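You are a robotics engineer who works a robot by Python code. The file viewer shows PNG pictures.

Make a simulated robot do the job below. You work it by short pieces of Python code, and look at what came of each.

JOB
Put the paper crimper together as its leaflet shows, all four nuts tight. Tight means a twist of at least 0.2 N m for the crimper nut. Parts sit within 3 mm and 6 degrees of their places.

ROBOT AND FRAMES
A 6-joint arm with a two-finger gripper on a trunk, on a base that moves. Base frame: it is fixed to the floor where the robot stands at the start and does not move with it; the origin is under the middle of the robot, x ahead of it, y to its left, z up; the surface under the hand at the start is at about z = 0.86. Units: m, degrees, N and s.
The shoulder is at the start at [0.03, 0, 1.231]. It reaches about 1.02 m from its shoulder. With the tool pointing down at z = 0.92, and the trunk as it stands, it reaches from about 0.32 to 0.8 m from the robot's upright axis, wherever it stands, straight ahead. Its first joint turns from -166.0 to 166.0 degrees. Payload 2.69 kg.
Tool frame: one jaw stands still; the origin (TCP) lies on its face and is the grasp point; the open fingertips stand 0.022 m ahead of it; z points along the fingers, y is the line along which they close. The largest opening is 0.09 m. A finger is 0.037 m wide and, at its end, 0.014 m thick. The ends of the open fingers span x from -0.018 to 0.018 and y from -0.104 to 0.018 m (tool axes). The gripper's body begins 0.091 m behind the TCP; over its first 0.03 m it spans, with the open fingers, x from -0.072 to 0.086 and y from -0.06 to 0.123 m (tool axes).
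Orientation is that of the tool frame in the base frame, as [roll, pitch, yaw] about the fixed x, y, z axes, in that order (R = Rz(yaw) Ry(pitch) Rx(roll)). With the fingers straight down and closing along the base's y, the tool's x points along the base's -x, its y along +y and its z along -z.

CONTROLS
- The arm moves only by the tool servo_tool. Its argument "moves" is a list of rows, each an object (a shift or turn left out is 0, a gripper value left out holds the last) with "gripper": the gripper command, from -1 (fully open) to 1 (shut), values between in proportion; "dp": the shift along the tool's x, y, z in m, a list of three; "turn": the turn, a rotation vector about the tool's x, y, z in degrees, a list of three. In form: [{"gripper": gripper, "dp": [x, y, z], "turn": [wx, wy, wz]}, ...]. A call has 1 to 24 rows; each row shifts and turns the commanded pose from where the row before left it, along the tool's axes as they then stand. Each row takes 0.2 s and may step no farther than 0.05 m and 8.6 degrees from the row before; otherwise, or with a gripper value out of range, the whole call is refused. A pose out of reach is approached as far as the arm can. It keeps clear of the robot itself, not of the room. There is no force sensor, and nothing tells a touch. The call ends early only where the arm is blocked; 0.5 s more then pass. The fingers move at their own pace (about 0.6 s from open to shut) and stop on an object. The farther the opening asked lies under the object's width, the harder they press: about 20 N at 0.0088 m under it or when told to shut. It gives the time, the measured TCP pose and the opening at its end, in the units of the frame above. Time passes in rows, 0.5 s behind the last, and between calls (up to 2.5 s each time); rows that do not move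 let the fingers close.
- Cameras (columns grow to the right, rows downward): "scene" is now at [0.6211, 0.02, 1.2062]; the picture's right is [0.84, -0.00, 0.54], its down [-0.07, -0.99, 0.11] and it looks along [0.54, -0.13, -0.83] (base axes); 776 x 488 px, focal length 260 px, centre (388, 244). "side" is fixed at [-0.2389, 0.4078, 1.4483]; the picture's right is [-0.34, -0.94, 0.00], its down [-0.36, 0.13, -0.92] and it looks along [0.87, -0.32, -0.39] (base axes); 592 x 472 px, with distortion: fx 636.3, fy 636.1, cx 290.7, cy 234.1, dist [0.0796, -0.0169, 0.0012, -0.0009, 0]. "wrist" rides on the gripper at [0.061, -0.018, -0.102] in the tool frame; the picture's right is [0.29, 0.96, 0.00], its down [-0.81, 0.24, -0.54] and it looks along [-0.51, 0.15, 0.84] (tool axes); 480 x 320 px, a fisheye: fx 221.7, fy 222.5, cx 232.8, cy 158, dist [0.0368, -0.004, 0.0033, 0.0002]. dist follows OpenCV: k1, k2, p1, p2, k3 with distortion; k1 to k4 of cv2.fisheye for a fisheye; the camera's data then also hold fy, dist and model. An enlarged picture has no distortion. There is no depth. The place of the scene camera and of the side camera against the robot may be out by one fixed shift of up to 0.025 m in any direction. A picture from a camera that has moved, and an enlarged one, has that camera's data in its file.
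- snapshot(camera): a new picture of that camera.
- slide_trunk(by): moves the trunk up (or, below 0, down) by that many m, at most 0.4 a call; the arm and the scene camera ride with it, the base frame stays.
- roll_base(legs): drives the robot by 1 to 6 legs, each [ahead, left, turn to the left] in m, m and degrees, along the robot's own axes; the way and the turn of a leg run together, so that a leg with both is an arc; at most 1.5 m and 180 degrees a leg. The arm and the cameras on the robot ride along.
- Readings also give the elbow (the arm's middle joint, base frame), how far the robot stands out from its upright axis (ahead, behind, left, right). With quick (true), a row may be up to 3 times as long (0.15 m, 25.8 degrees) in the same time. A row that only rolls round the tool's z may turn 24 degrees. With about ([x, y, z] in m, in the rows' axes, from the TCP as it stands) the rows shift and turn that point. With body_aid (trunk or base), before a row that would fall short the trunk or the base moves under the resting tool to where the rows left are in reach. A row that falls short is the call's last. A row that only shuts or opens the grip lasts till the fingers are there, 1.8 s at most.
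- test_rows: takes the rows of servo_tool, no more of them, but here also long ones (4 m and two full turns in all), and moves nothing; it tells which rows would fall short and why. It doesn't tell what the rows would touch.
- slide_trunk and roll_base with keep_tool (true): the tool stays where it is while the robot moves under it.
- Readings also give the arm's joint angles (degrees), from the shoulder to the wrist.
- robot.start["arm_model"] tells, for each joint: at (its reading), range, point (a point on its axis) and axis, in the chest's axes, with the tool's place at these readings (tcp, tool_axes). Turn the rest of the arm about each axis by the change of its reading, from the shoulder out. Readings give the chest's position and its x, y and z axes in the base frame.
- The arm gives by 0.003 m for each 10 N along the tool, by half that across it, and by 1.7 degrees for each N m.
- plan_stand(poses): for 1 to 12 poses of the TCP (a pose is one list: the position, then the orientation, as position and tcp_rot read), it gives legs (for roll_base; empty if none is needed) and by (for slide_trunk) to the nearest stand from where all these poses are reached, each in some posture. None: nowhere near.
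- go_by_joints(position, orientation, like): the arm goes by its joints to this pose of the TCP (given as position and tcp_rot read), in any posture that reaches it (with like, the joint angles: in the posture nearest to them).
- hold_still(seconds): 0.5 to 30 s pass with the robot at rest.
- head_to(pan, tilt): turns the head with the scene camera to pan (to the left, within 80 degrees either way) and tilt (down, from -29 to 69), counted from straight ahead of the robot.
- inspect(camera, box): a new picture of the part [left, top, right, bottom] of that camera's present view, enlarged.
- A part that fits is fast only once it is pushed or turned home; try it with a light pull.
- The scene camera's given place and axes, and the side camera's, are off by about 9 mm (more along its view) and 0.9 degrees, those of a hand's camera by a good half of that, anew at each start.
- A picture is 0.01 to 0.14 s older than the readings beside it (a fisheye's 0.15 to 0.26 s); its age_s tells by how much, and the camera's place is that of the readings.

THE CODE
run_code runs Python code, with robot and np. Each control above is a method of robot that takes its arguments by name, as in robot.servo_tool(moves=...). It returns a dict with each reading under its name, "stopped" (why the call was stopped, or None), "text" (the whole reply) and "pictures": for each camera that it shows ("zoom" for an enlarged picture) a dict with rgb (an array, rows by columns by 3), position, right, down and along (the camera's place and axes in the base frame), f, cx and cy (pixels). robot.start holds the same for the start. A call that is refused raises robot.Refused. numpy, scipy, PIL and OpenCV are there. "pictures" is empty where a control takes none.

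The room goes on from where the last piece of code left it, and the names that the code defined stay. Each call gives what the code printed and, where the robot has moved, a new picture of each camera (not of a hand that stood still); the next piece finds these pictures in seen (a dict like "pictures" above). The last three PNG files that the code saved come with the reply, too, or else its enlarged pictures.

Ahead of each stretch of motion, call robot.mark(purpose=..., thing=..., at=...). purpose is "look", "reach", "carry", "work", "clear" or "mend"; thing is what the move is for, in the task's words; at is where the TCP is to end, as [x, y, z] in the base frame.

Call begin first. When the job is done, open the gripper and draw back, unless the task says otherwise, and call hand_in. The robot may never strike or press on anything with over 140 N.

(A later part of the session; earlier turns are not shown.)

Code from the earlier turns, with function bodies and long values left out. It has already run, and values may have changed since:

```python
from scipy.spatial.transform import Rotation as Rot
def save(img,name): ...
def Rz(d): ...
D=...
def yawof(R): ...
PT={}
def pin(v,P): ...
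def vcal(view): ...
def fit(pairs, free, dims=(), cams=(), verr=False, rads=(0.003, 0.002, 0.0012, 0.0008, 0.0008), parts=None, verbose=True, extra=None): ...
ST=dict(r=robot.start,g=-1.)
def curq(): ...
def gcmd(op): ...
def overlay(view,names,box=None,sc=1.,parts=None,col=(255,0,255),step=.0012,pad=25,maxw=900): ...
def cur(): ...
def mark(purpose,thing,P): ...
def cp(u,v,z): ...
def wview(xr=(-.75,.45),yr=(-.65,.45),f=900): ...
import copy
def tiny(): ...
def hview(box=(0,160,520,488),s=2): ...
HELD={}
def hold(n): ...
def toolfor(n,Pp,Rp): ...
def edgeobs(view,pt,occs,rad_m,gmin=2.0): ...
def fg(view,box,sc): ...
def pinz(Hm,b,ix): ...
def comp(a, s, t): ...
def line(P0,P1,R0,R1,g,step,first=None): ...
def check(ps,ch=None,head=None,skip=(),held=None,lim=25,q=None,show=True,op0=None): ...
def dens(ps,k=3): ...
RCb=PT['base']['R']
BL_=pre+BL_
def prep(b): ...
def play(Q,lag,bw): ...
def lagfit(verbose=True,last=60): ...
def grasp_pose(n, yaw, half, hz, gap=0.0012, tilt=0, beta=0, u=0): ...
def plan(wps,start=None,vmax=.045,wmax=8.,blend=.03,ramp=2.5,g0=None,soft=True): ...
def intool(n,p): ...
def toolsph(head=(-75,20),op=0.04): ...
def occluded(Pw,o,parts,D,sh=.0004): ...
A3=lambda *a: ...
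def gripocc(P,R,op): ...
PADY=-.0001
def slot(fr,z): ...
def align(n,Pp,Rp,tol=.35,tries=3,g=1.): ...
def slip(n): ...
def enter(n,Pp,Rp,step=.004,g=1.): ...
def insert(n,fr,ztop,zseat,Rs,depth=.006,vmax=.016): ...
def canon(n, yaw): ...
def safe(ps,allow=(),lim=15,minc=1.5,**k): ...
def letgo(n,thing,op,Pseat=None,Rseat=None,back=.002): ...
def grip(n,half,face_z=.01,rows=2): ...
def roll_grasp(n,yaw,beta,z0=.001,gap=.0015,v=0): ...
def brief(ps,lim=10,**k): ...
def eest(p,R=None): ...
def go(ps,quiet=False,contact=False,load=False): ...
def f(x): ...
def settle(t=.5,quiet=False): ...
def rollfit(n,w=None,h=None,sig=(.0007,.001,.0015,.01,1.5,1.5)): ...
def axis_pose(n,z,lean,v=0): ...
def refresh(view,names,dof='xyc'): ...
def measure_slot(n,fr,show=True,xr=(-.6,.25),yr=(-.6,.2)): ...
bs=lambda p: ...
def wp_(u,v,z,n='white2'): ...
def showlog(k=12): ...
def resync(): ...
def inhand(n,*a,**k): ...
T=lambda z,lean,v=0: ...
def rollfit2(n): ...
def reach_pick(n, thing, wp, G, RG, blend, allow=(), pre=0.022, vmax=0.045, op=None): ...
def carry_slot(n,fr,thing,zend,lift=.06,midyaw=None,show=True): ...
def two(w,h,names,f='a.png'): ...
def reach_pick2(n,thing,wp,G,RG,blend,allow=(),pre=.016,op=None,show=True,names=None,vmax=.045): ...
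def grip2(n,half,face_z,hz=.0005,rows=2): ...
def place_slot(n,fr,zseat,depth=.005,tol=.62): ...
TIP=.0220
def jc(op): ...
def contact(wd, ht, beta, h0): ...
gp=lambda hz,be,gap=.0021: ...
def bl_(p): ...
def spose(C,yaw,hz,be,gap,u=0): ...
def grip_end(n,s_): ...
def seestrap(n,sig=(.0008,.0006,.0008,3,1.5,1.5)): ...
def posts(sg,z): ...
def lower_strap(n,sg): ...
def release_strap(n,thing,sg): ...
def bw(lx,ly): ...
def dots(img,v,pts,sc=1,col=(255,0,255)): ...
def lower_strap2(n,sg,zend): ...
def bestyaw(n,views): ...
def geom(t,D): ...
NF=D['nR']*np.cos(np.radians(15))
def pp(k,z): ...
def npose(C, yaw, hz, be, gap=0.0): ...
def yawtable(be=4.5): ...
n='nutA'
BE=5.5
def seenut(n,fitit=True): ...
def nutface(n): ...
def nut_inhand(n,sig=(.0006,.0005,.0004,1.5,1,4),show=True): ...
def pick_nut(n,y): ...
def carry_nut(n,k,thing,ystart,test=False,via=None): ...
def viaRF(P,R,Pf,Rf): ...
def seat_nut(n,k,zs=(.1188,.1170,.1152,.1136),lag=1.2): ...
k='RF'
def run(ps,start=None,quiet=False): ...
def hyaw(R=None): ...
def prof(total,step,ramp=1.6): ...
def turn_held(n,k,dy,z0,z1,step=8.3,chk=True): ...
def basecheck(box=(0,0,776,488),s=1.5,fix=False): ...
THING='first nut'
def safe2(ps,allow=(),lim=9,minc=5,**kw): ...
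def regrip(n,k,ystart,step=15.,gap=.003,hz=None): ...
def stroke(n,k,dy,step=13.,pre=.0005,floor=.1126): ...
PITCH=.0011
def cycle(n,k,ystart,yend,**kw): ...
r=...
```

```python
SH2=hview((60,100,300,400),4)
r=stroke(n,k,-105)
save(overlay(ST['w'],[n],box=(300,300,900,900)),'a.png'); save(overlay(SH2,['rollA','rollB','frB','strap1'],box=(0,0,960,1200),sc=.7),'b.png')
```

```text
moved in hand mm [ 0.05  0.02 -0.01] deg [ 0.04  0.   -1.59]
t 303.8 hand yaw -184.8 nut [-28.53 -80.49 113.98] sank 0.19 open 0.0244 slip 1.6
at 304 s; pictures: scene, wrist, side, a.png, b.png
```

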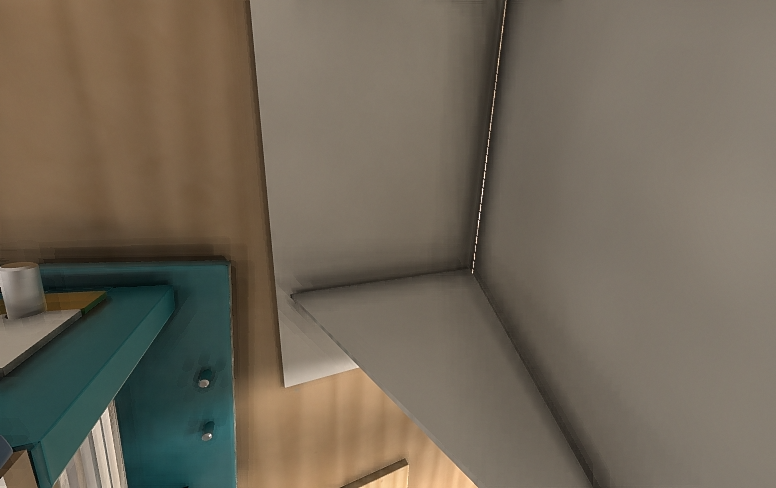

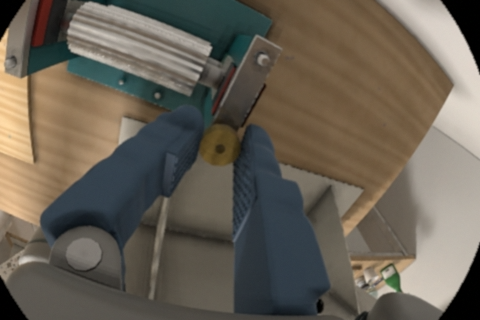

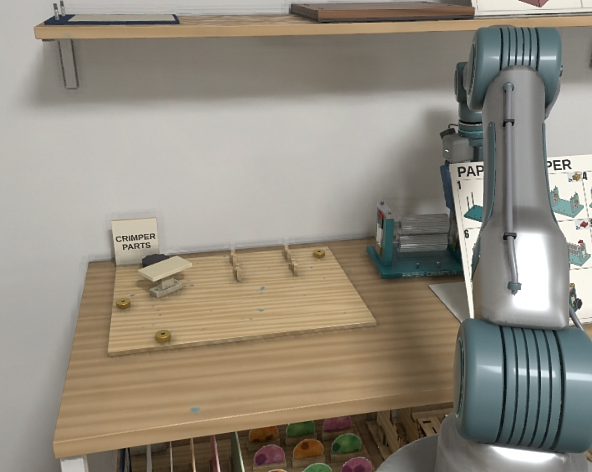

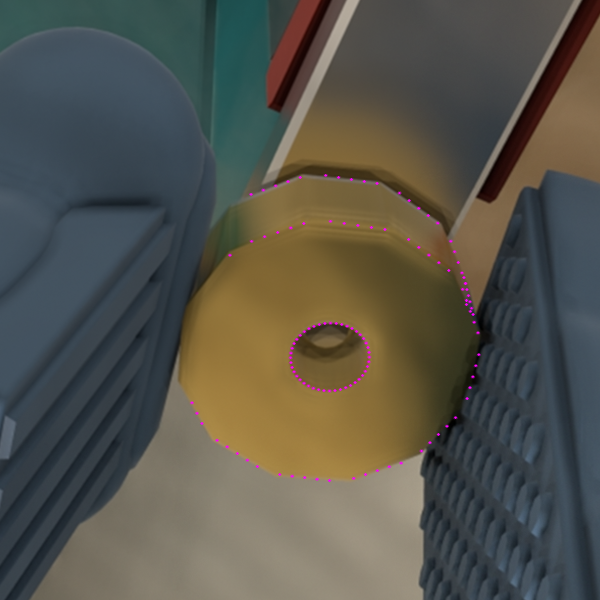

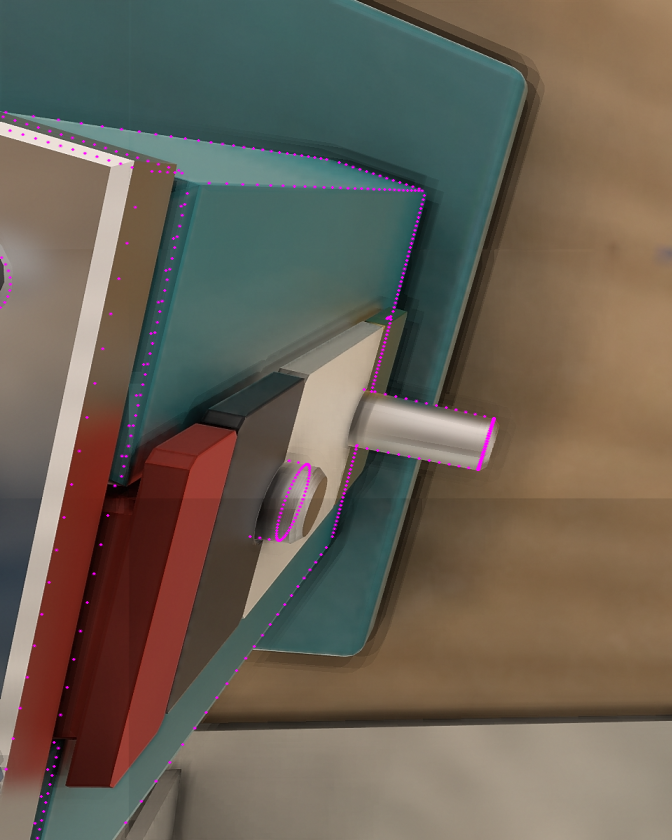

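```python
PITCH=.001
def nutyaw(n,w):
    # global search for the flats' direction, relative to the present estimate
    R0=PT[n]['R'].copy(); res=[]; A_=np.arange(-15,15,1.5)
    for a in A_:
        PT[n]['R']=Rz(a)@R0; e=edgeobs(w,PT[n],list(PT.values()),.0006); res.append(np.sum(np.exp(-(e['r']/e['ppm']/.00015)**2)))
    PT[n]['R']=R0; res=np.array(res); z=np.sum((res-res.mean())*np.exp(1j*np.radians(A_*12))); return np.degrees(np.angle(z))/12,abs(z)/len(A_)
def stroke(n,k,dy,step=13.,pre=.0005,floor=.1130):
    z0=bs(PT[n]['P'])[2]/1000; y0=yawof(PT[n]['R']); z1=max(z0+PITCH*dy/360,min(floor,z0)); o=HELD[n]
    ps=[(*toolfor(n,pp(k,z0+(z1-z0)*t-pre),Rz(y0+dy*t)),1.) for t in prof(dy,step,ramp=2.)]
    if not safe2(ps,allow=('base/held','strap1','strap2','frA/held','frB/held'),held=n,lim=4,minc=4,show=False): return None
    mark('work',THING,ps[-1][0]); ST['quick']=step>8.5
    try: r=go(ps,quiet=True,contact=True,load=True)
    finally: ST['quick']=False
    w,h=seenut(n); ST['w']=w; inhand(n,[w,h],sig=(.0005,.0005,.0003,1,1,.3),rads=(.0012,.0008,.0006),verbose=0); a,q=nutyaw(n,w); ST['slip']=a
    PT[n]['R']=Rz(a)@PT[n]['R']; hold(n)
    print('t',r['t'],'hand yaw %.1f'%hyaw(),'nut',bs(PT[n]['P']),'sank %.2f'%(z0*1000-bs(PT[n]['P'])[2]),'open',r['opening'],'slip %.1f (q %.1f)'%(a,q)); return r
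print(nutyaw(n,ST['w'])); PT[n]['R']=Rz(nutyaw(n,ST['w'])[0])@PT[n]['R']; hold(n)
r=cycle(n,k,26,-70)
if r and abs(ST['slip'])<3: r=stroke(n,k,-105)
save(overlay(ST['w'],[n],box=(300,300,900,900)),'a.png')
```

```text
(np.float64(3.3732748942751605), np.float64(2.1212981066786627))
rows 17 ik err 0.0000 q end [ 30.  47.  57.   2.  81. -64.] max dq [ 0.  0.  1.  2.  2. 15.] {'nutA:fix': (1.4, 16), 'strap1:mov': (2.3, 16), 'strap1:fix': (2.8, 10), 'nutA:mov': (3.8, 12)}
t 308.5 yaw 33.1 open 0.0247 err [-0.4  -0.34 -1.72]
moved in hand mm [0.23 0.06 0.09] deg [ 0.08 -0.07 -0.13]
  gripped nut [-29.21 -80.07 113.9 ] [ -0.41 -13.78  20.18]
moved in hand mm [-0.15 -0.11 -0.03] deg [-0.07  0.05  0.  ]
t 310.9 hand yaw -69.8 nut [-30.43 -78.46 114.75] sank -0.85 open 0.024 slip 0.4 (q 0.5)
moved in hand mm [-0.01  0.48 -0.  ] deg [ 0.37 -0.   -0.  ]
t 313.4 hand yaw -174.4 nut [-28.23 -79.56 114.57] sank 0.18 open 0.0232 slip 14.2 (q 0.1)
at 313 s; pictures: scene, wrist, side, a.png
```

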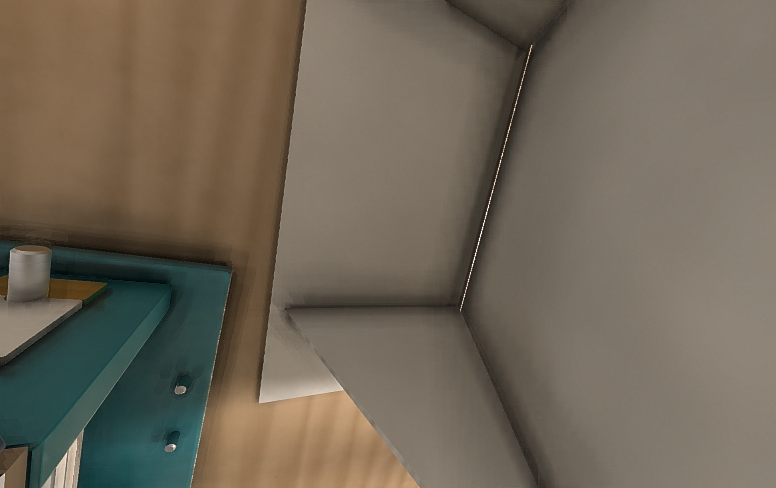

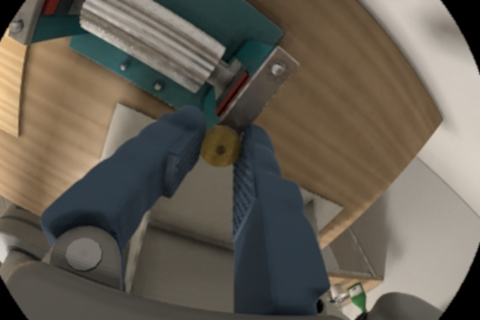

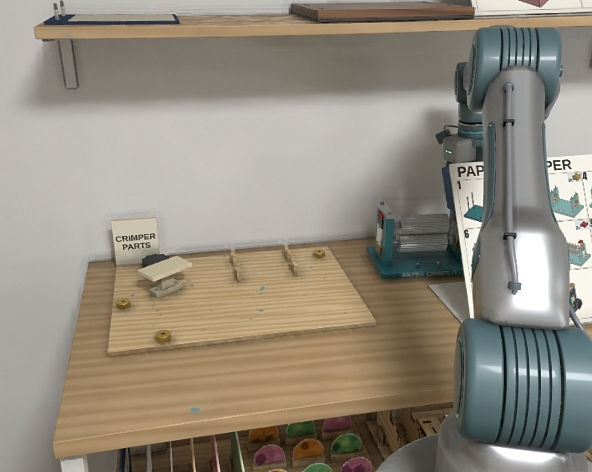

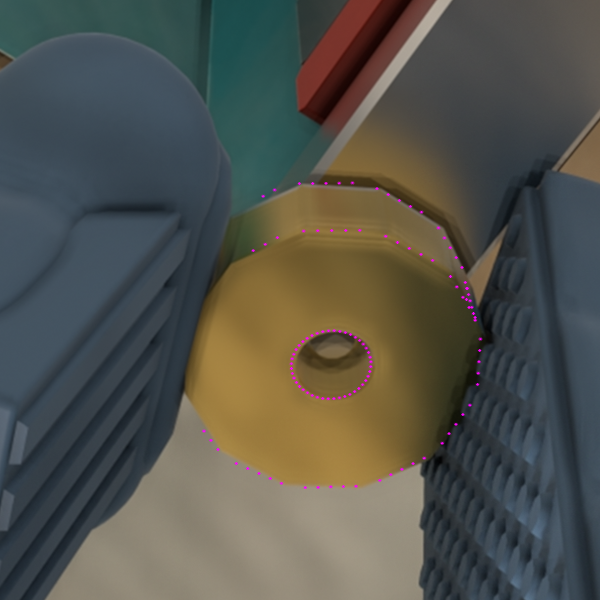

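```python
h=basecheck()
w=wview((-.6,.5),(-.75,.2),1300)
def nut_on_post(n,k,z=None,views=None):
    w=views or [seenut(n)[0]]; z=z or bs(PT[n]['P'])[2]/1000
    PT[n]['P']=pp(k,z); PT[n]['R']=Rz(yawof(PT[n]['R'])); P0=PT[n]['P'].copy()
    def ex(Hm,b,ix):
        s=ix[n]; W=np.diag(1/np.array([.0003,.0003,.002])**2); Hm[s,s]+=W; b[s]+=W@(PT[n]['P']-P0)
    fit([(v,[n]) for v in w],{n:'xyz'},rads=(.002,.0012,.0008),verbose=0,extra=ex)
    a,q=nutyaw(n,w[0]); PT[n]['R']=Rz(a)@PT[n]['R']
    fit([(v,[n]) for v in w],{n:'xyz'},rads=(.0008,.0006),verbose=0,extra=ex)
    a2,q=nutyaw(n,w[0]); PT[n]['R']=Rz(a2)@PT[n]['R']; return a+a2,q
print(nut_on_post(n,k,.1136),bs(PT[n]['P']),yawof(PT[n]['R']),hyaw()); hold(n); print(HELD[n][0]*1000)
P,R=cur(); print('tip z',bs(P+R@[0,PADY,TIP]))
save(overlay(w,[n,'strap1','frB','red2'],box=(0,0,*w['rgb'].shape[1::-1]),sc=.8),'a.png'); save(overlay(h,['base','frB','strap1'],sc=2),'b.png'); showlog(8)
```

```text
base moved [-0.14 -0.61  0.  ] 0.04
(np.float64(-3.5895718440201323), np.float64(2.036995040541733)) [-28.69 -80.29 113.39] 16.81940075290439 -174.39292444093527
[ -1.2517 -12.9861  21.3785]
tip z [-23.4  -92.1  114.05]
[ 772. -338. 1013.] yaw 35 e [-1.4 -2.3 -0.7] [0.24 0.55 0.17] rows 1 c 
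[ 778. -358. 1012.] yaw 172 e [ 1.3 -1.8  0.6] [-0.06  0.21 -0.1 ] rows 1 c L
[ 773. -337. 1012.] yaw 23 e [-2.  -1.8 -0.6] [ 0.47  0.21 -0.02] rows 1 c 
[ 790. -344. 1012.] yaw -80 e [ 0.6 -0.   0.5] [0.19 0.26 0.17] rows 1 c L
[ 779. -359. 1012.] yaw 175 e [ 1.  -2.2  0.7] [-0.04  0.05 -0.25] rows 1 c L
[ 772. -337. 1010.] yaw 33 e [-1.7 -1.8 -2.3] [ 0.39  0.72 -0.25] rows 1 c 
[ 789. -341. 1011.] yaw -70 e [-1.   1.9  1.6] [0.3  0.27 0.08] rows 1 c L
[ 781. -358. 1011.] yaw -174 e [ 1.9 -0.8  0.6] [0.11 0.37 0.21] rows 1 c L
at 313 s; pictures: a.png, b.png
```

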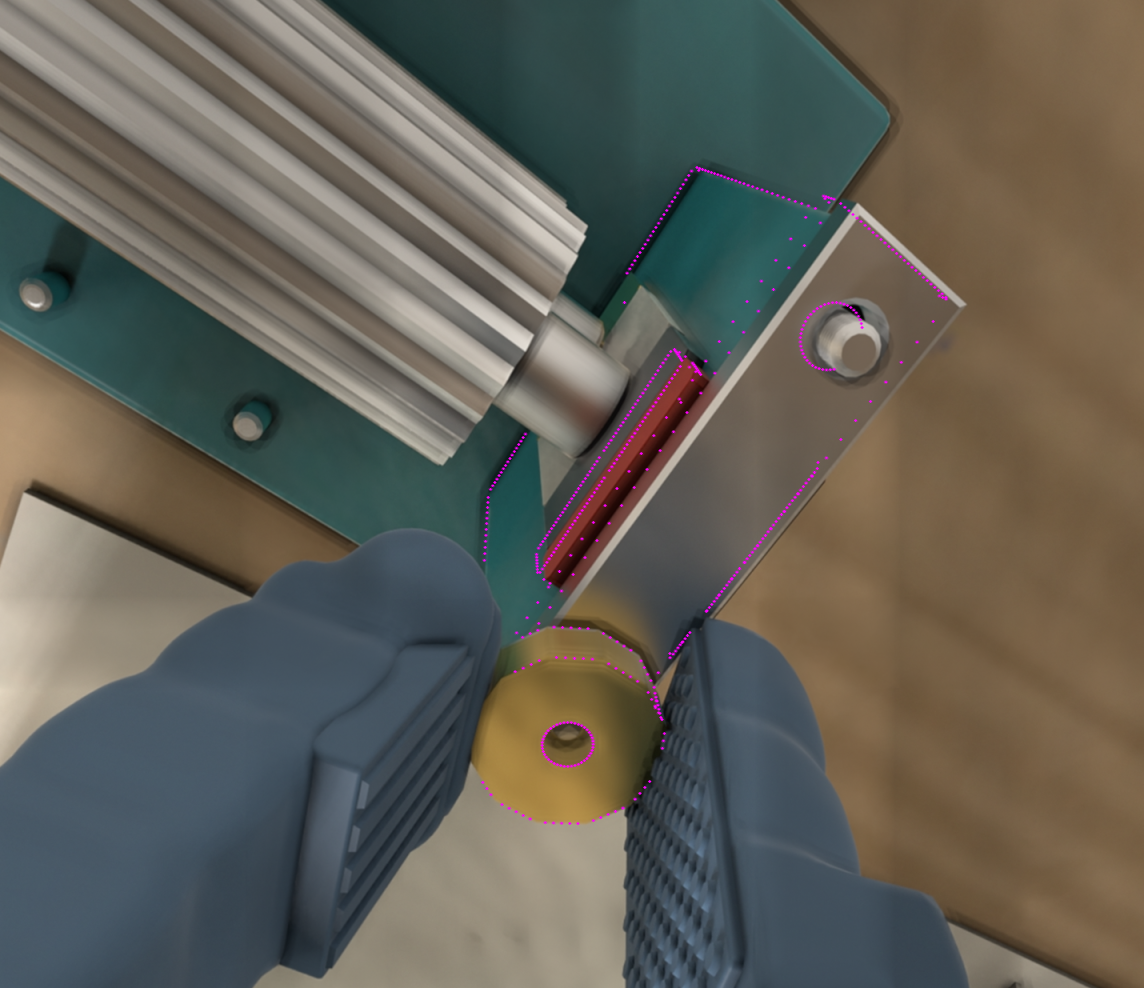

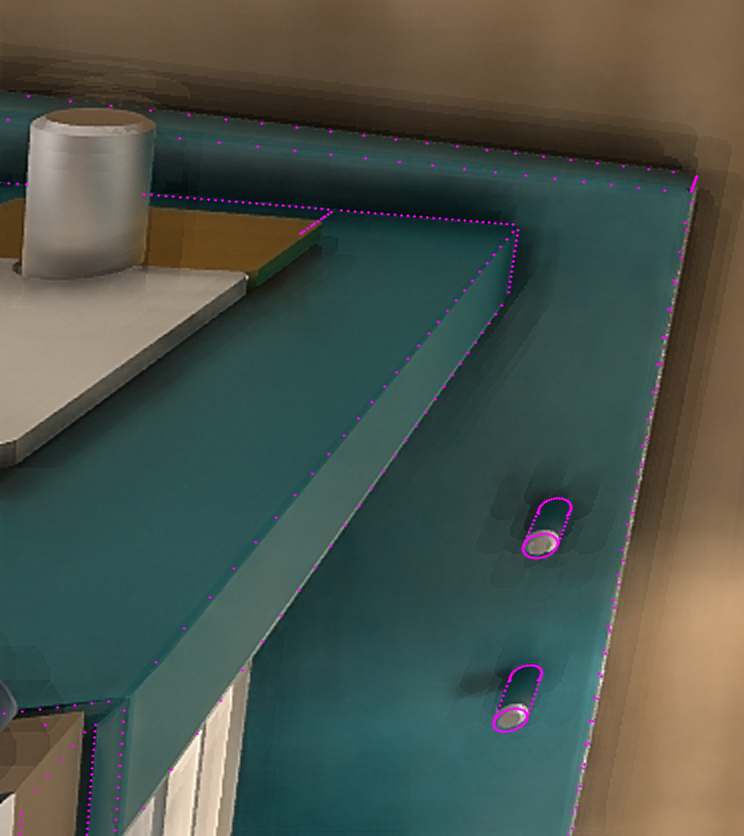

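```python
settle()
w=wview((-.6,.5),(-.75,.2),1300); s0=copy.deepcopy(PT['strap1'])
fit([(w,['strap1'])],{'strap1':'xyzabc'},rads=(.002,.0015,.001,.0007),verbose=2); print(bs(PT['strap1']['P']),np.degrees(Rot.from_matrix(RCb.T@PT['strap1']['R']).as_rotvec()))
print(nut_on_post(n,k,.1134),bs(PT[n]['P']),yawof(PT[n]['R']),hyaw()); hold(n)
img=overlay(w,[n,'strap1','frB'],box=(0,0,*w['rgb'].shape[1::-1]),sc=.8); save(dots(img,vcal(w),[pp('RB',.1206)],.8,(0,255,0)),'a.png'); PT['strap1']=s0
```

```text
settled by [-0.11 -0.09  0.03]
strap1  [ 807.2 -350.4  989.1] [  1.3    0.33 -13.48] n 49 mad 0.14 sd [ 0.18  0.66  1.91 29.48 27.7  12.06]
[ -0.54 -77.13 114.4 ] [ 1.3034  0.3204 -0.4579]
(np.float64(1.769326581795199), np.float64(1.0929203392206)) [-28.71 -80.29 113.44] 18.35981422664924 -174.62181721945979
at 314 s; pictures: scene, wrist, side, a.png
```

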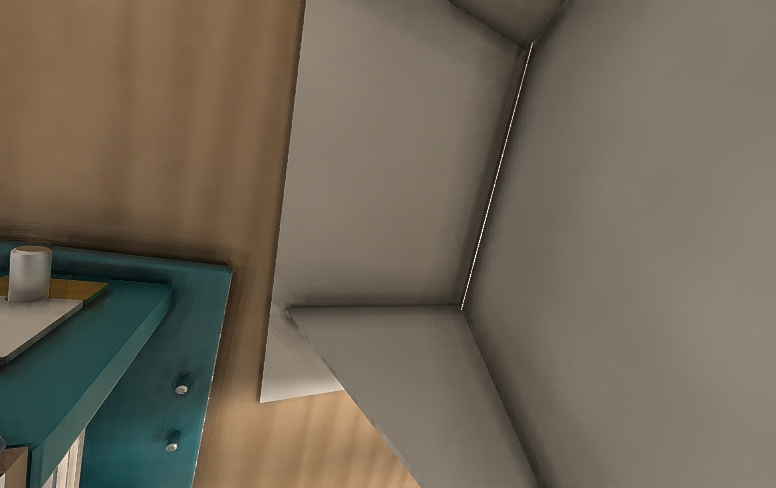

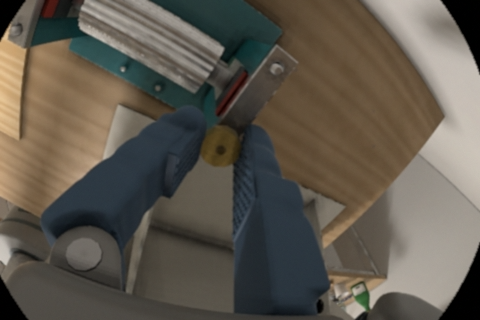

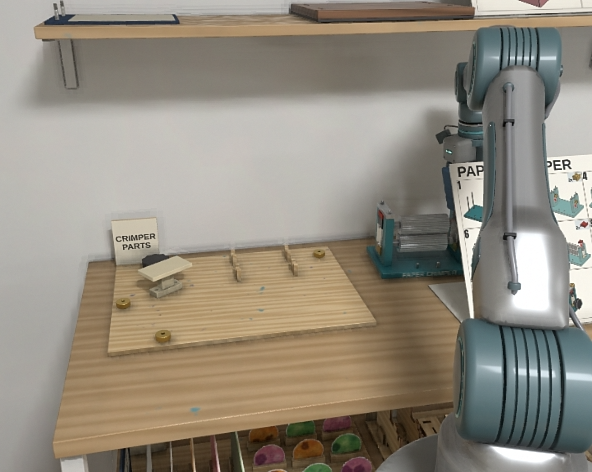

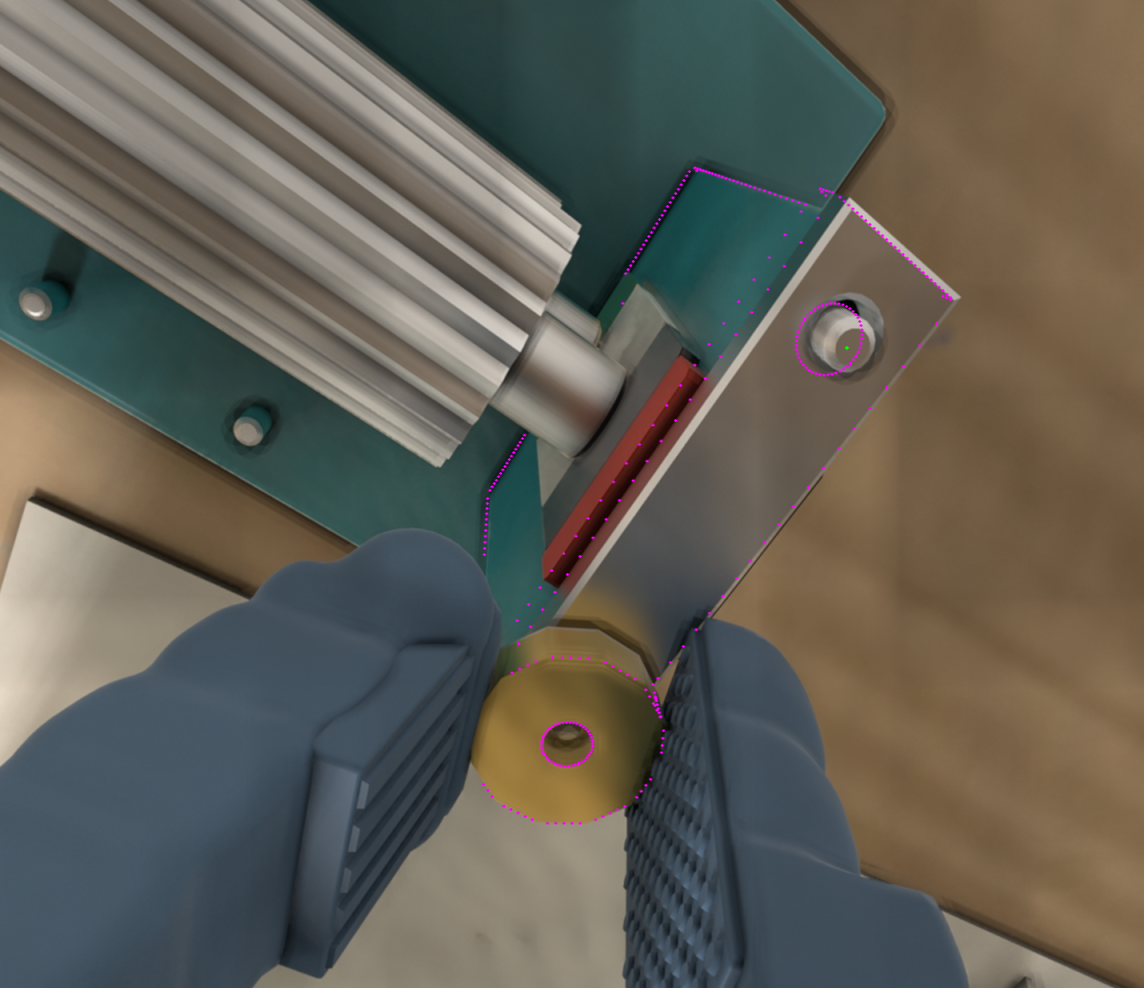

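```python
from scipy.ndimage import map_coordinates, gaussian_filter
def nutyaw(n,w,dbg=False):
    # direction of the flats (mod 30, base frame) from the silhouette of the top rim on the side away from the camera
    v=vcal(w); C=PT[n]['P']; o=v['position']-C; a0=np.degrees(np.arctan2(-o[1],-o[0])); hy=hyaw()
    img=gaussian_filter(w['rgb'].astype(float),(1.2,1.2,0)); rr=np.arange(.0114,.0142,.00004); best=[]
    th_all=[];r_all=[];grp=[]
    for g_,(zc,ac,half) in enumerate(((D['nH']-.0003,hy,56),(D['nB']+.0002,hy+180,42))):
        th=np.radians(ac+np.arange(-half,half+.1,1.)); Pt=C+np.stack([np.outer(np.cos(th),rr),np.outer(np.sin(th),rr),np.full((len(th),len(rr)),zc)],-1)
        uv=pin(v,Pt.reshape(-1,3)); I=np.stack([map_coordinates(img[...,c],[uv[:,1],uv[:,0]],order=1).reshape(len(th),len(rr)) for c in range(3)],-1)
        Gd=np.linalg.norm(np.gradient(I,axis=1),axis=2); Gd/=Gd.max(1,keepdims=True)+1e-6; best.append((th,Gd))
    phs=np.arange(0,30,.5); sc=np.zeros(len(phs))
    for th,Gd in best:
        for i,ph in enumerate(phs):
            r0=NF/np.cos(np.radians((np.degrees(th)-ph+15)%30-15)); m=0; tc=th-th.mean()
            for d0 in np.arange(-.0005,.00051,.0001):
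                for d1 in(-.0004,-.0002,0,.0002,.0004):
                    j=np.clip(np.round((r0+d0+d1*np.sin(tc)-rr[0])/.00004).astype(int),0,len(rr)-1); m=max(m,Gd[np.arange(len(th)),j].sum())
            sc[i]+=m
    z=np.sum((sc-sc.mean())*np.exp(1j*np.radians(phs*12))); ph=np.degrees(np.angle(z))/12
    if dbg: print(sc[::3].round())
    return (ph-yawof(PT[n]['R'])+15)%30-15,abs(z)/len(phs)
w=seenut(n)[0]; a,q=nutyaw(n,w,True); print(a,q,(yawof(PT[n]['R'])+a-hyaw()+15)%30-15)
PT[n]['R']=Rz(a)@PT[n]['R']; hold(n); save(overlay(w,[n],box=(400,400,850,850),sc=1.6),'a.png')
```

```text
[106. 105. 106. 109. 113. 119. 128. 139. 157. 176. 188. 188. 177. 159. 146. 135. 125. 118. 112. 108.]
-2.260801432163703 19.073701829320495 10.720830013945317
at 314 s; pictures: a.png
```

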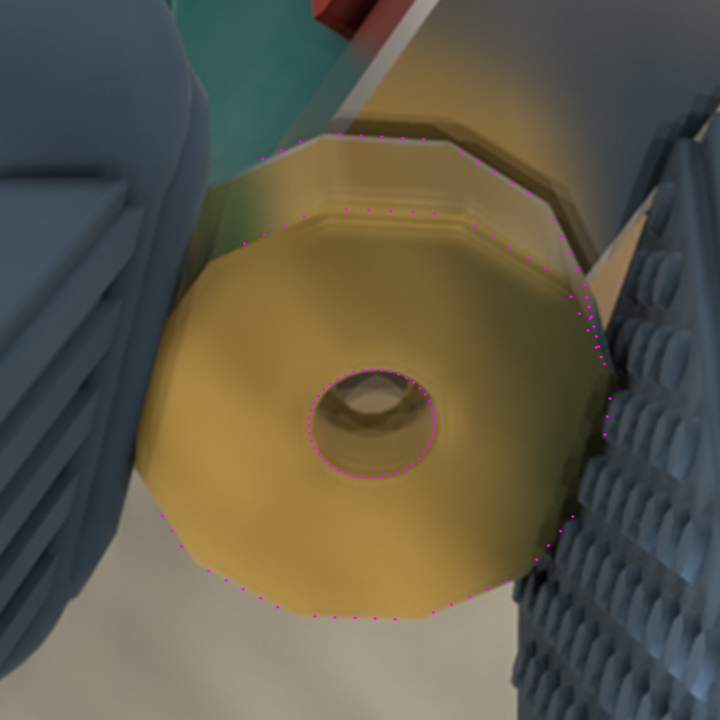

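```python
for b in BL_[-14:]: b['load']=True
def regrip2(n,k,ystart,step=15.,gap=.003,hz=.0016,be=7.,lift=.0016):
    P,R=cur(); y0=hyaw(); z=bs(PT[n]['P'])[2]/1000; C=pp(k,z); yn=yawof(PT[n]['R'])
    y1=yn+30*round((ystart-yn)/30); g=gcmd(.033); keep=HELD.pop(n,None); PT[n]['P']=C.copy(); PT[n]['R']=Rz(yn)
    ps=[(P,R,g),(*npose(C,y0,hz+lift*.7,be,gap*.8),g)]
    ts=prof(y1-y0,step,ramp=2.); ps+=[(*npose(C,y0+(y1-y0)*t,hz+lift,be,gap),g) for t in ts[:-1]]+[(*npose(C,y1,hz+lift*.6,be,gap*.6),g)]
    if not safe2(ps[1:],allow=(n,'strap1','strap2'),lim=6,minc=4,show=False):
        if keep: HELD[n]=keep
        return None
    Pg,Rg=npose(C,y1,hz,be,.0002); mark('work',THING,Pg); ST['quick']=step>8.5
    try: r=go(ps,quiet=True)
    finally: ST['quick']=False
    if r['stopped']: return r
    e1=cur()[0]-ps[-1][0]
    r=go([(Pg,Rg,g),(Pg,Rg,1.),(Pg,Rg,1.)],quiet=True,contact=True,load=True)
    P,R=cur(); a,q=nut_on_post(n,k,z); hold(n); ST['rel']=(yawof(PT[n]['R'])-hyaw()+15)%30-15
    print('t',r['t'],'yaw %.1f'%hyaw(),'open',r['opening'],'err',(RCb.T@e1*1000).round(1),(RCb.T@(P-Pg)*1000).round(1),'tip z',bs(P+R@[0,PADY,TIP])[2],'nut z',bs(PT[n]['P'])[2],'turned %.1f rel %.1f'%(a,ST['rel'])); return r
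def stroke(n,k,dy,step=13.,pre=.0004,floor=.1134):
    z0=bs(PT[n]['P'])[2]/1000; y0=yawof(PT[n]['R']); z1=max(z0+PITCH*dy/360,min(floor,z0)); rel0=(y0-hyaw()+15)%30-15
    ps=[(*toolfor(n,pp(k,z0+(z1-z0)*t-pre),Rz(y0+dy*t)),1.) for t in prof(dy,step,ramp=2.)]
    if not safe2(ps,allow=('base/held','strap1','strap2','frA/held','frB/held'),held=n,lim=4,minc=4,show=False): return None
    mark('work',THING,ps[-1][0]); ST['quick']=step>8.5
    try: r=go(ps,quiet=True,contact=True,load=True)
    finally: ST['quick']=False
    P,R=cur(); ez=np.degrees(Rot.from_matrix(R@ST['cmd'][1].T).as_rotvec()[2])
    w=seenut(n)[0]; ST['w']=w; a,q=nut_on_post(n,k,z1,[w]); hold(n); rel1=(yawof(PT[n]['R'])-hyaw()+15)%30-15; ST['slip']=(rel1-rel0+15)%30-15; ST['ez']=ez; ST['sank']=z0*1000-bs(PT[n]['P'])[2]
    print('t',r['t'],'hand yaw %.1f'%hyaw(),'nut',bs(PT[n]['P']),'sank %.2f'%ST['sank'],'open',r['opening'],'slip %.1f (q %.0f; all would be %.1f)'%(ST['slip'],q,(-dy+15)%30-15),'roll lag %.2f'%ez,'tip z',bs(P+R@[0,PADY,TIP])[2]); return r
r=regrip2(n,k,-50)
if r: r=stroke(n,k,-40,step=8.)
save(overlay(ST['w'],[n],box=(400,400,850,850),sc=1.6),'a.png')
```

```text
t 317.6 yaw -43.8 open 0.0243 err [-1.5 -0.5 -1.1] [-1.   0.  -0.3] tip z 114.7 nut z 113.5 turned 0.5 rel 0.4
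t 319.2 hand yaw -83.3 nut [-28.79 -79.72 112.95] sank 0.55 open 0.0248 slip 12.7 (q 14; all would be 10.0) roll lag 0.39 tip z 114.7
at 319 s; pictures: scene, wrist, side, a.png
```

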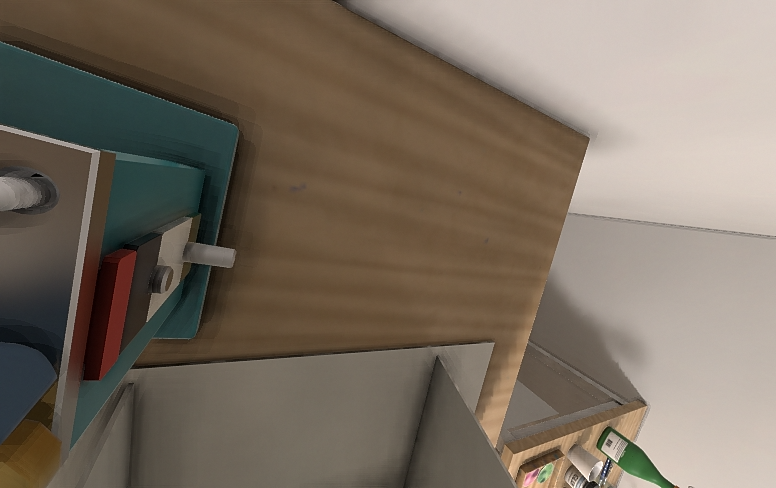

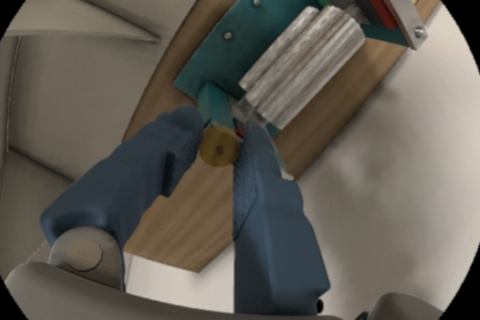

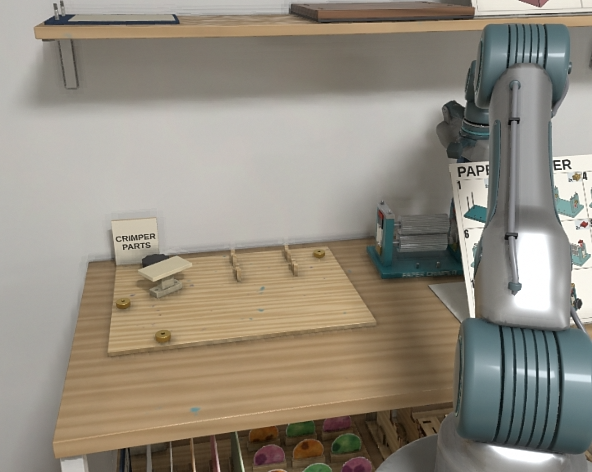

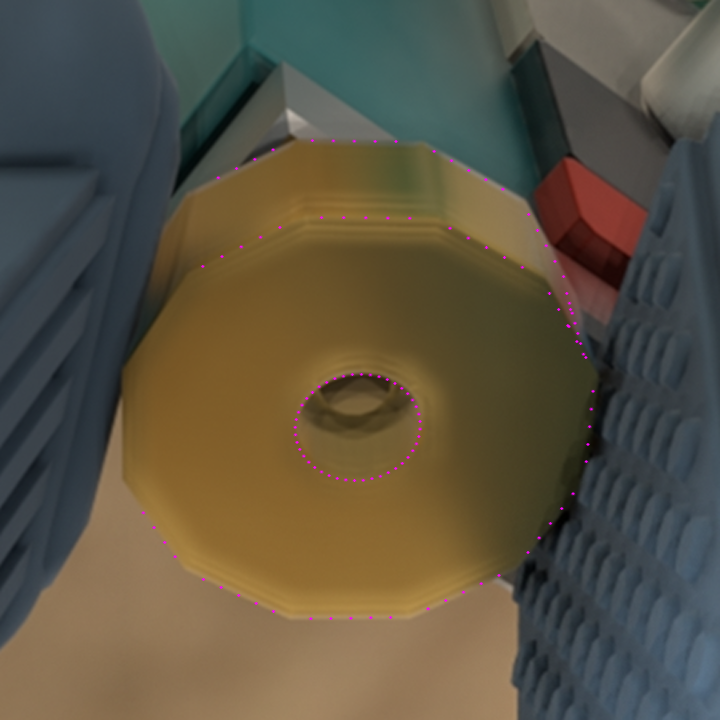

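```python
def absy(n): return yawof(PT[n]['R'])%30
def tighten(n,k,limit,dy=-20,maxn=6):
    for i in range(maxn):
        if hyaw()+dy<limit: return False
        a0=absy(n); r=stroke(n,k,dy,step=8.); t=(a0-absy(n)+5)%30-5; print('   nut turned %.1f of %d'%(t,-dy))
        if r is None or r['stopped']: return False
        if t<4: return True
    return False
print(tighten(n,k,-185,maxn=3))
save(overlay(ST['w'],[n],box=(400,400,850,850),sc=1.6),'a.png')
```

```text
t 320.3 hand yaw -103.2 nut [-28.8  -79.91 113.36] sank -0.41 open 0.0234 slip -10.9 (q 12; all would be -10.0) roll lag -0.09 tip z 114.31
   nut turned 0.8 of 20
True
at 320 s; pictures: scene, wrist, side, a.png
```

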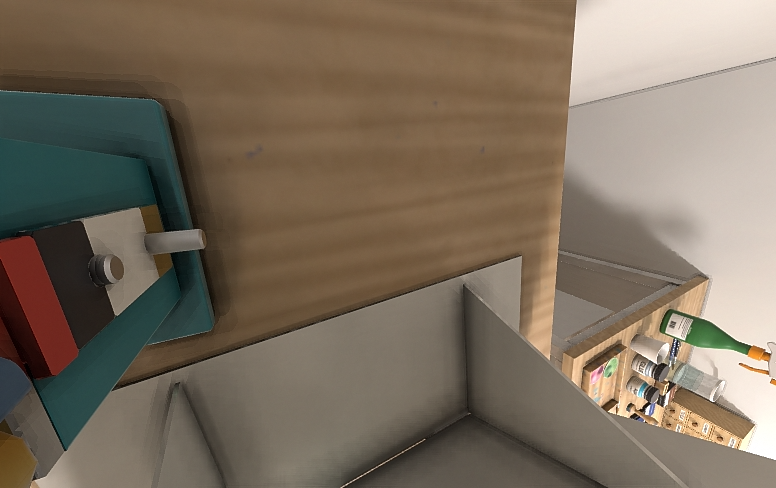

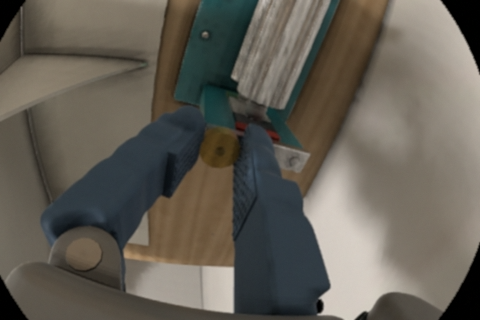

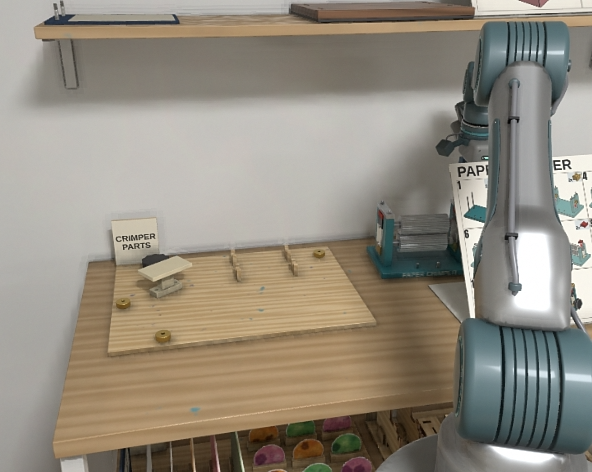

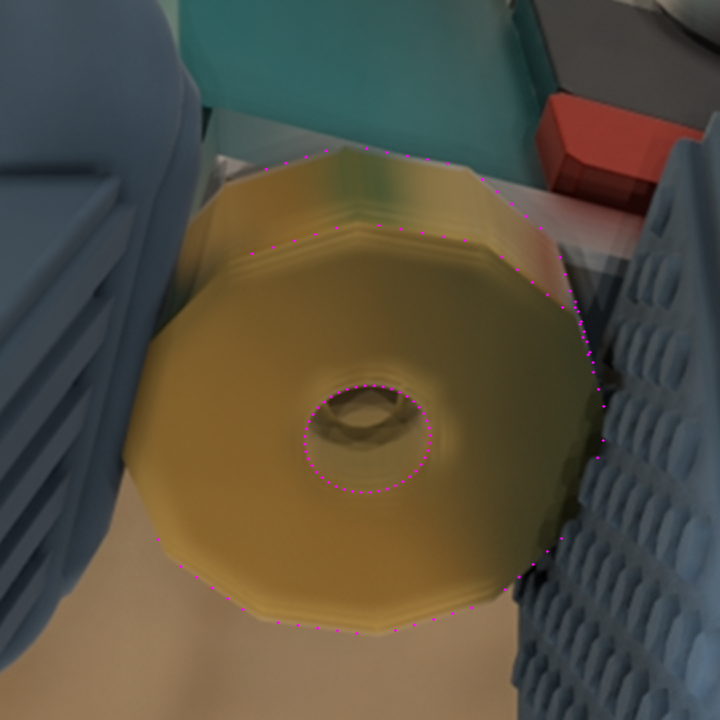

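```python
def roll_cmd(k,dy,g,nrows=1):
    # turn the commanded pose itself about the post, so no offset estimate enters
    Pc,Rc_=ST['cmd']; P,R=cur(); ax=pp(k,0)+(Pc-P); ps=[]
    for t in (np.arange(nrows)+1)/nrows: Q=Rz(dy*t); ps.append((ax+Q@(Pc-ax),Q@Rc_,g))
    r=run(ps); BL_[-1].update(contact=True,load=True); return r
def lag(): return np.degrees(Rot.from_matrix(cur()[1]@ST['cmd'][1].T).as_rotvec()[2])
def twist_release(n,k,op=.032):
    l0=lag(); j0=ST['r']['joint angles'][6]; P0=cur()[0]; HELD.pop(n,None); mark('clear',THING,P0)
    r=run([(*ST['cmd'],gcmd(op))]); BL_[-1].update(contact=False); l1=lag()
    print('lag %.2f -> %.2f: twist about %.2f N m; j7 %.1f -> %.1f; moved'%(l0,l1,(l0-l1)/1.7,j0,r['joint angles'][6]),((cur()[0]-P0)*1000).round(2),'open',r['opening']); return (l0-l1)/1.7
print('lag',lag(),'rel',(absy(n)-hyaw()+15)%30-15)
r=roll_cmd(k,-2.5,1.); print('lag',lag(),r['opening'])
r=roll_cmd(k,-2.5,1.); print('lag',lag(),r['opening'])
a0=absy(n); PT[n]['R']=Rz(19.0); nut_on_post(n,k,.1134); print('nut yaw',absy(n))
twist_release(n,k); nut_on_post(n,k,.1134); print('nut yaw',absy(n),bs(PT[n]['P'])); tiny()
```

```text
lag -0.08988310297379584 rel 2.1702279972525105
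lag 0.03364502555661301 0.0234
lag 0.2636610082600679 0.0234
nut yaw 20.07260460959627
lag 0.26 -> -0.25: twist about 0.30 N m; j7 76.5 -> 76.8; moved [ 0.26 -0.5  -0.1 ] open 0.0317
nut yaw 20.30519746829376 [-28.58 -79.91 113.57]
at 322 s; pictures: scene, wrist, side, a.png
```

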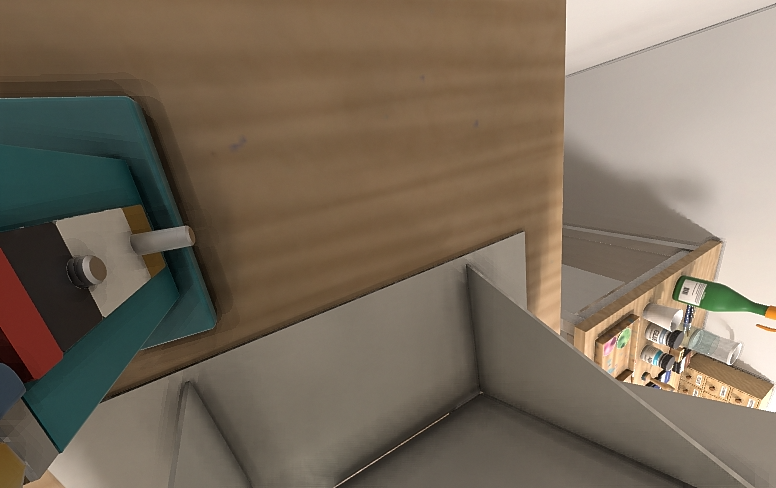

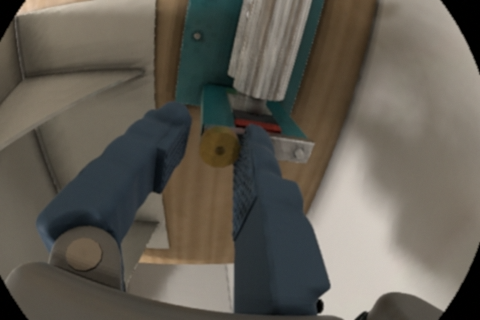

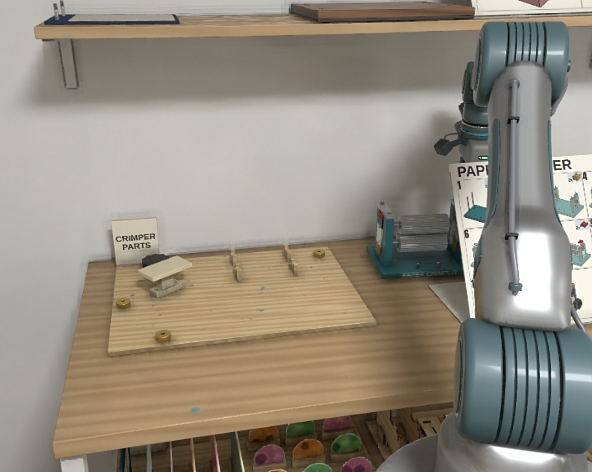

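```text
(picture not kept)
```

```python
PT['nutA']['P']=pp('RF',.1135); PT['strap1']['P']=cp(0,-D['sv'],.1062); PT['strap2']['P']=cp(0,D['sv'],.1060)
n='nutB'; THING='second nut'; y=yawof(PT[n]['R'])%30+90; print(y)
G,RG=npose(PT[n]['P'],y,.0010,BE,.002); P,R=cur()
def at(c,yaw,be=5.): return npose(c,yaw,0,be,.002)
wp=[(P+R@[0,.002,0]+[0,0,.018],R,.033),(*at(cp(-.015,-.02,.133),-55),.033),(*at(cp(-.01,.06,.133),5),.033),(*at(cp(.01,.15,.125),60),.033),(G+[-.003,-.008,.06],Rz(-12)@RG,.033)]
bl=[.006,.03,.03,.03,.025]
ps=plan(wp+[(G+[0,0,.016],RG,.033)],vmax=.045,blend=bl); print(len(ps)); safe(ps+[(G,RG,ps[-1][2])],allow=('board',n),lim=25)
```

```text
116.52461463442563
32
rows 66 ik err 0.0000 q end [   6.   61.   47.   -3.   76. -121.] max dq [1. 1. 1. 0. 1. 4.] {'board:mov': (0.6, 65), 'nutB:fix': (1.6, 65), 'board:fix': (1.9, 65), 'nutA:fix': (2.0, 0), 'nutB:mov': (3.8, 65), 'nutA:mov': (5.3, 0), 'strap1:fix': (9.4, 0), 'base:mov': (9.9, 36), 'base:fix': (12, 32), 'strap1:mov': (13, 0), 'strap2:mov': (15, 39), 'shelf:arm': (16, 32), 'red2:fix': (18, 0), 'strap2:fix': (18, 34), 'frB:fix': (19, 0), 'frB:mov': (20, 0), 'wall:cam': (22, 65), 'frA:mov': (23, 39), 'red1:mov': (24, 39)}
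at 322 s; pictures: none, as the robot has not moved
```

```python
if reach_pick2(n,THING,wp,G,RG,bl,op=.033,pre=.016):
    w,h=seenut(n); b0=copy.deepcopy(PT[n]); fit([(w,[n])],{n:'xy'},rads=(.0015,.001,.0006),verbose=1); print((PT[n]['P']-b0['P'])*1000,nutyaw(n,w)); PT[n]['P']=(PT[n]['P']+b0['P'])/2
    save(overlay(w,[n],box=(200,200,900,900)),'a.png')
```

```text
rows 66 ik err 0.0000 q end [   6.   61.   47.   -3.   76. -121.] max dq [1. 1. 1. 0. 1. 4.] {'board:mov': (0.6, 65), 'nutB:fix': (1.6, 65), 'board:fix': (1.9, 65), 'nutA:fix': (2.0, 0), 'nutB:mov': (3.8, 65), 'nutA:mov': (5.3, 0), 'strap1:fix': (9.4, 0), 'base:mov': (9.9, 36)}
t 330.4 pos [ 0.8993 -0.0853  0.9047] err uvz [-1.7 -0.2 -2.2] deg [ 0.15 -0.25 -0.06] open 0.0317 q [6, 59, 0, 50, -3, 75, -121] chest z 1.0515
nutB    [913.  -80.2 868. ] [ 0.    0.   26.52] n 43 mad 0.27 sd 
[-0.0639 -0.8202  0.    ] (np.float64(-1.8651456935677757), np.float64(1.6234537573865413))
at 330 s; pictures: scene, wrist, side, a.png
```

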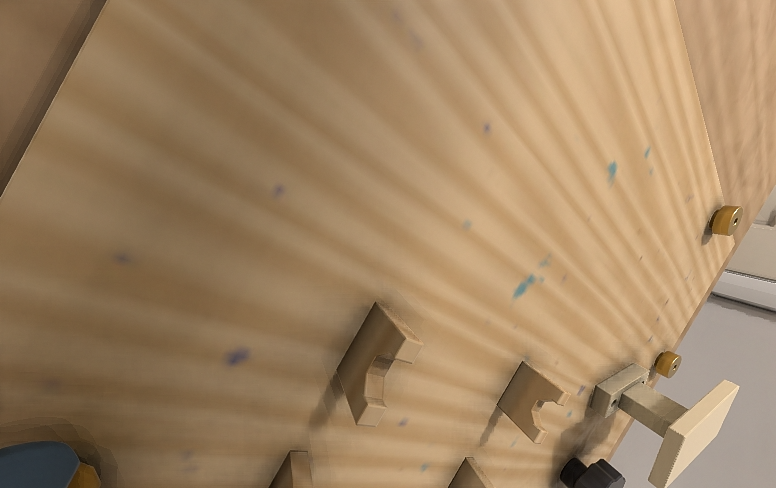

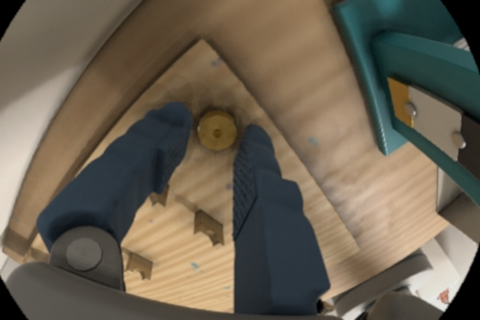

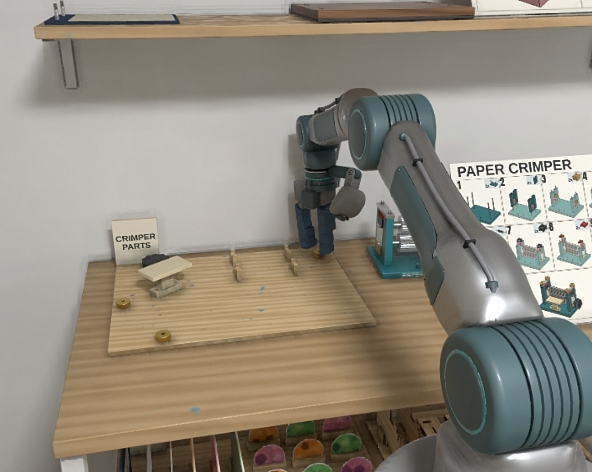

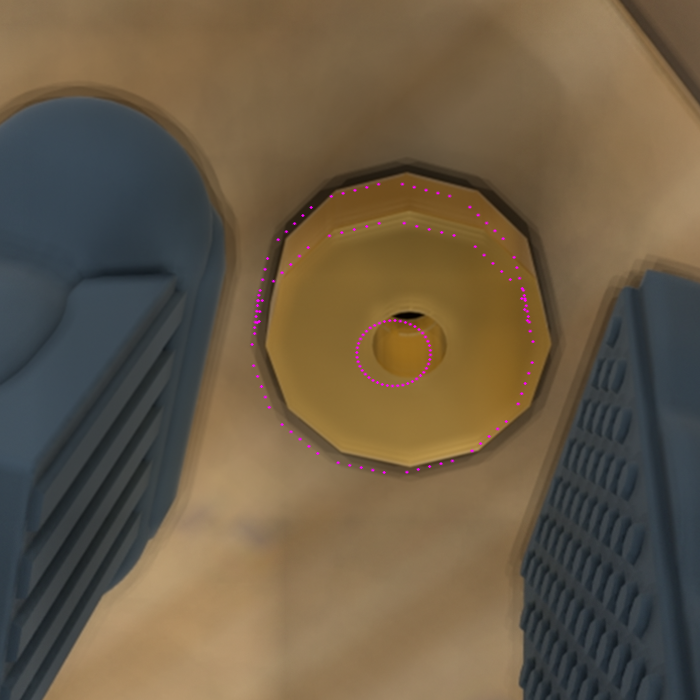

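```python
PT[n]=b0; settle(); w,h=seenut(n); fit([(w,[n])],{n:'xy'},rads=(.0025,.0015,.001,.0006),verbose=1); print((PT[n]['P']-b0['P'])*1000,nutyaw(n,w))
save(overlay(w,[n],box=(200,200,900,900)),'a.png')
```

```text
settled by [-0.01 -0.01  0.09]
nutB    [912.8 -80.  868. ] [ 0.    0.   26.52] n 71 mad 0.03 sd 
[0. 0. 0.] (np.float64(-0.19567500467316634), np.float64(22.007025480317374))
at 331 s; pictures: scene, wrist, side, a.png
```

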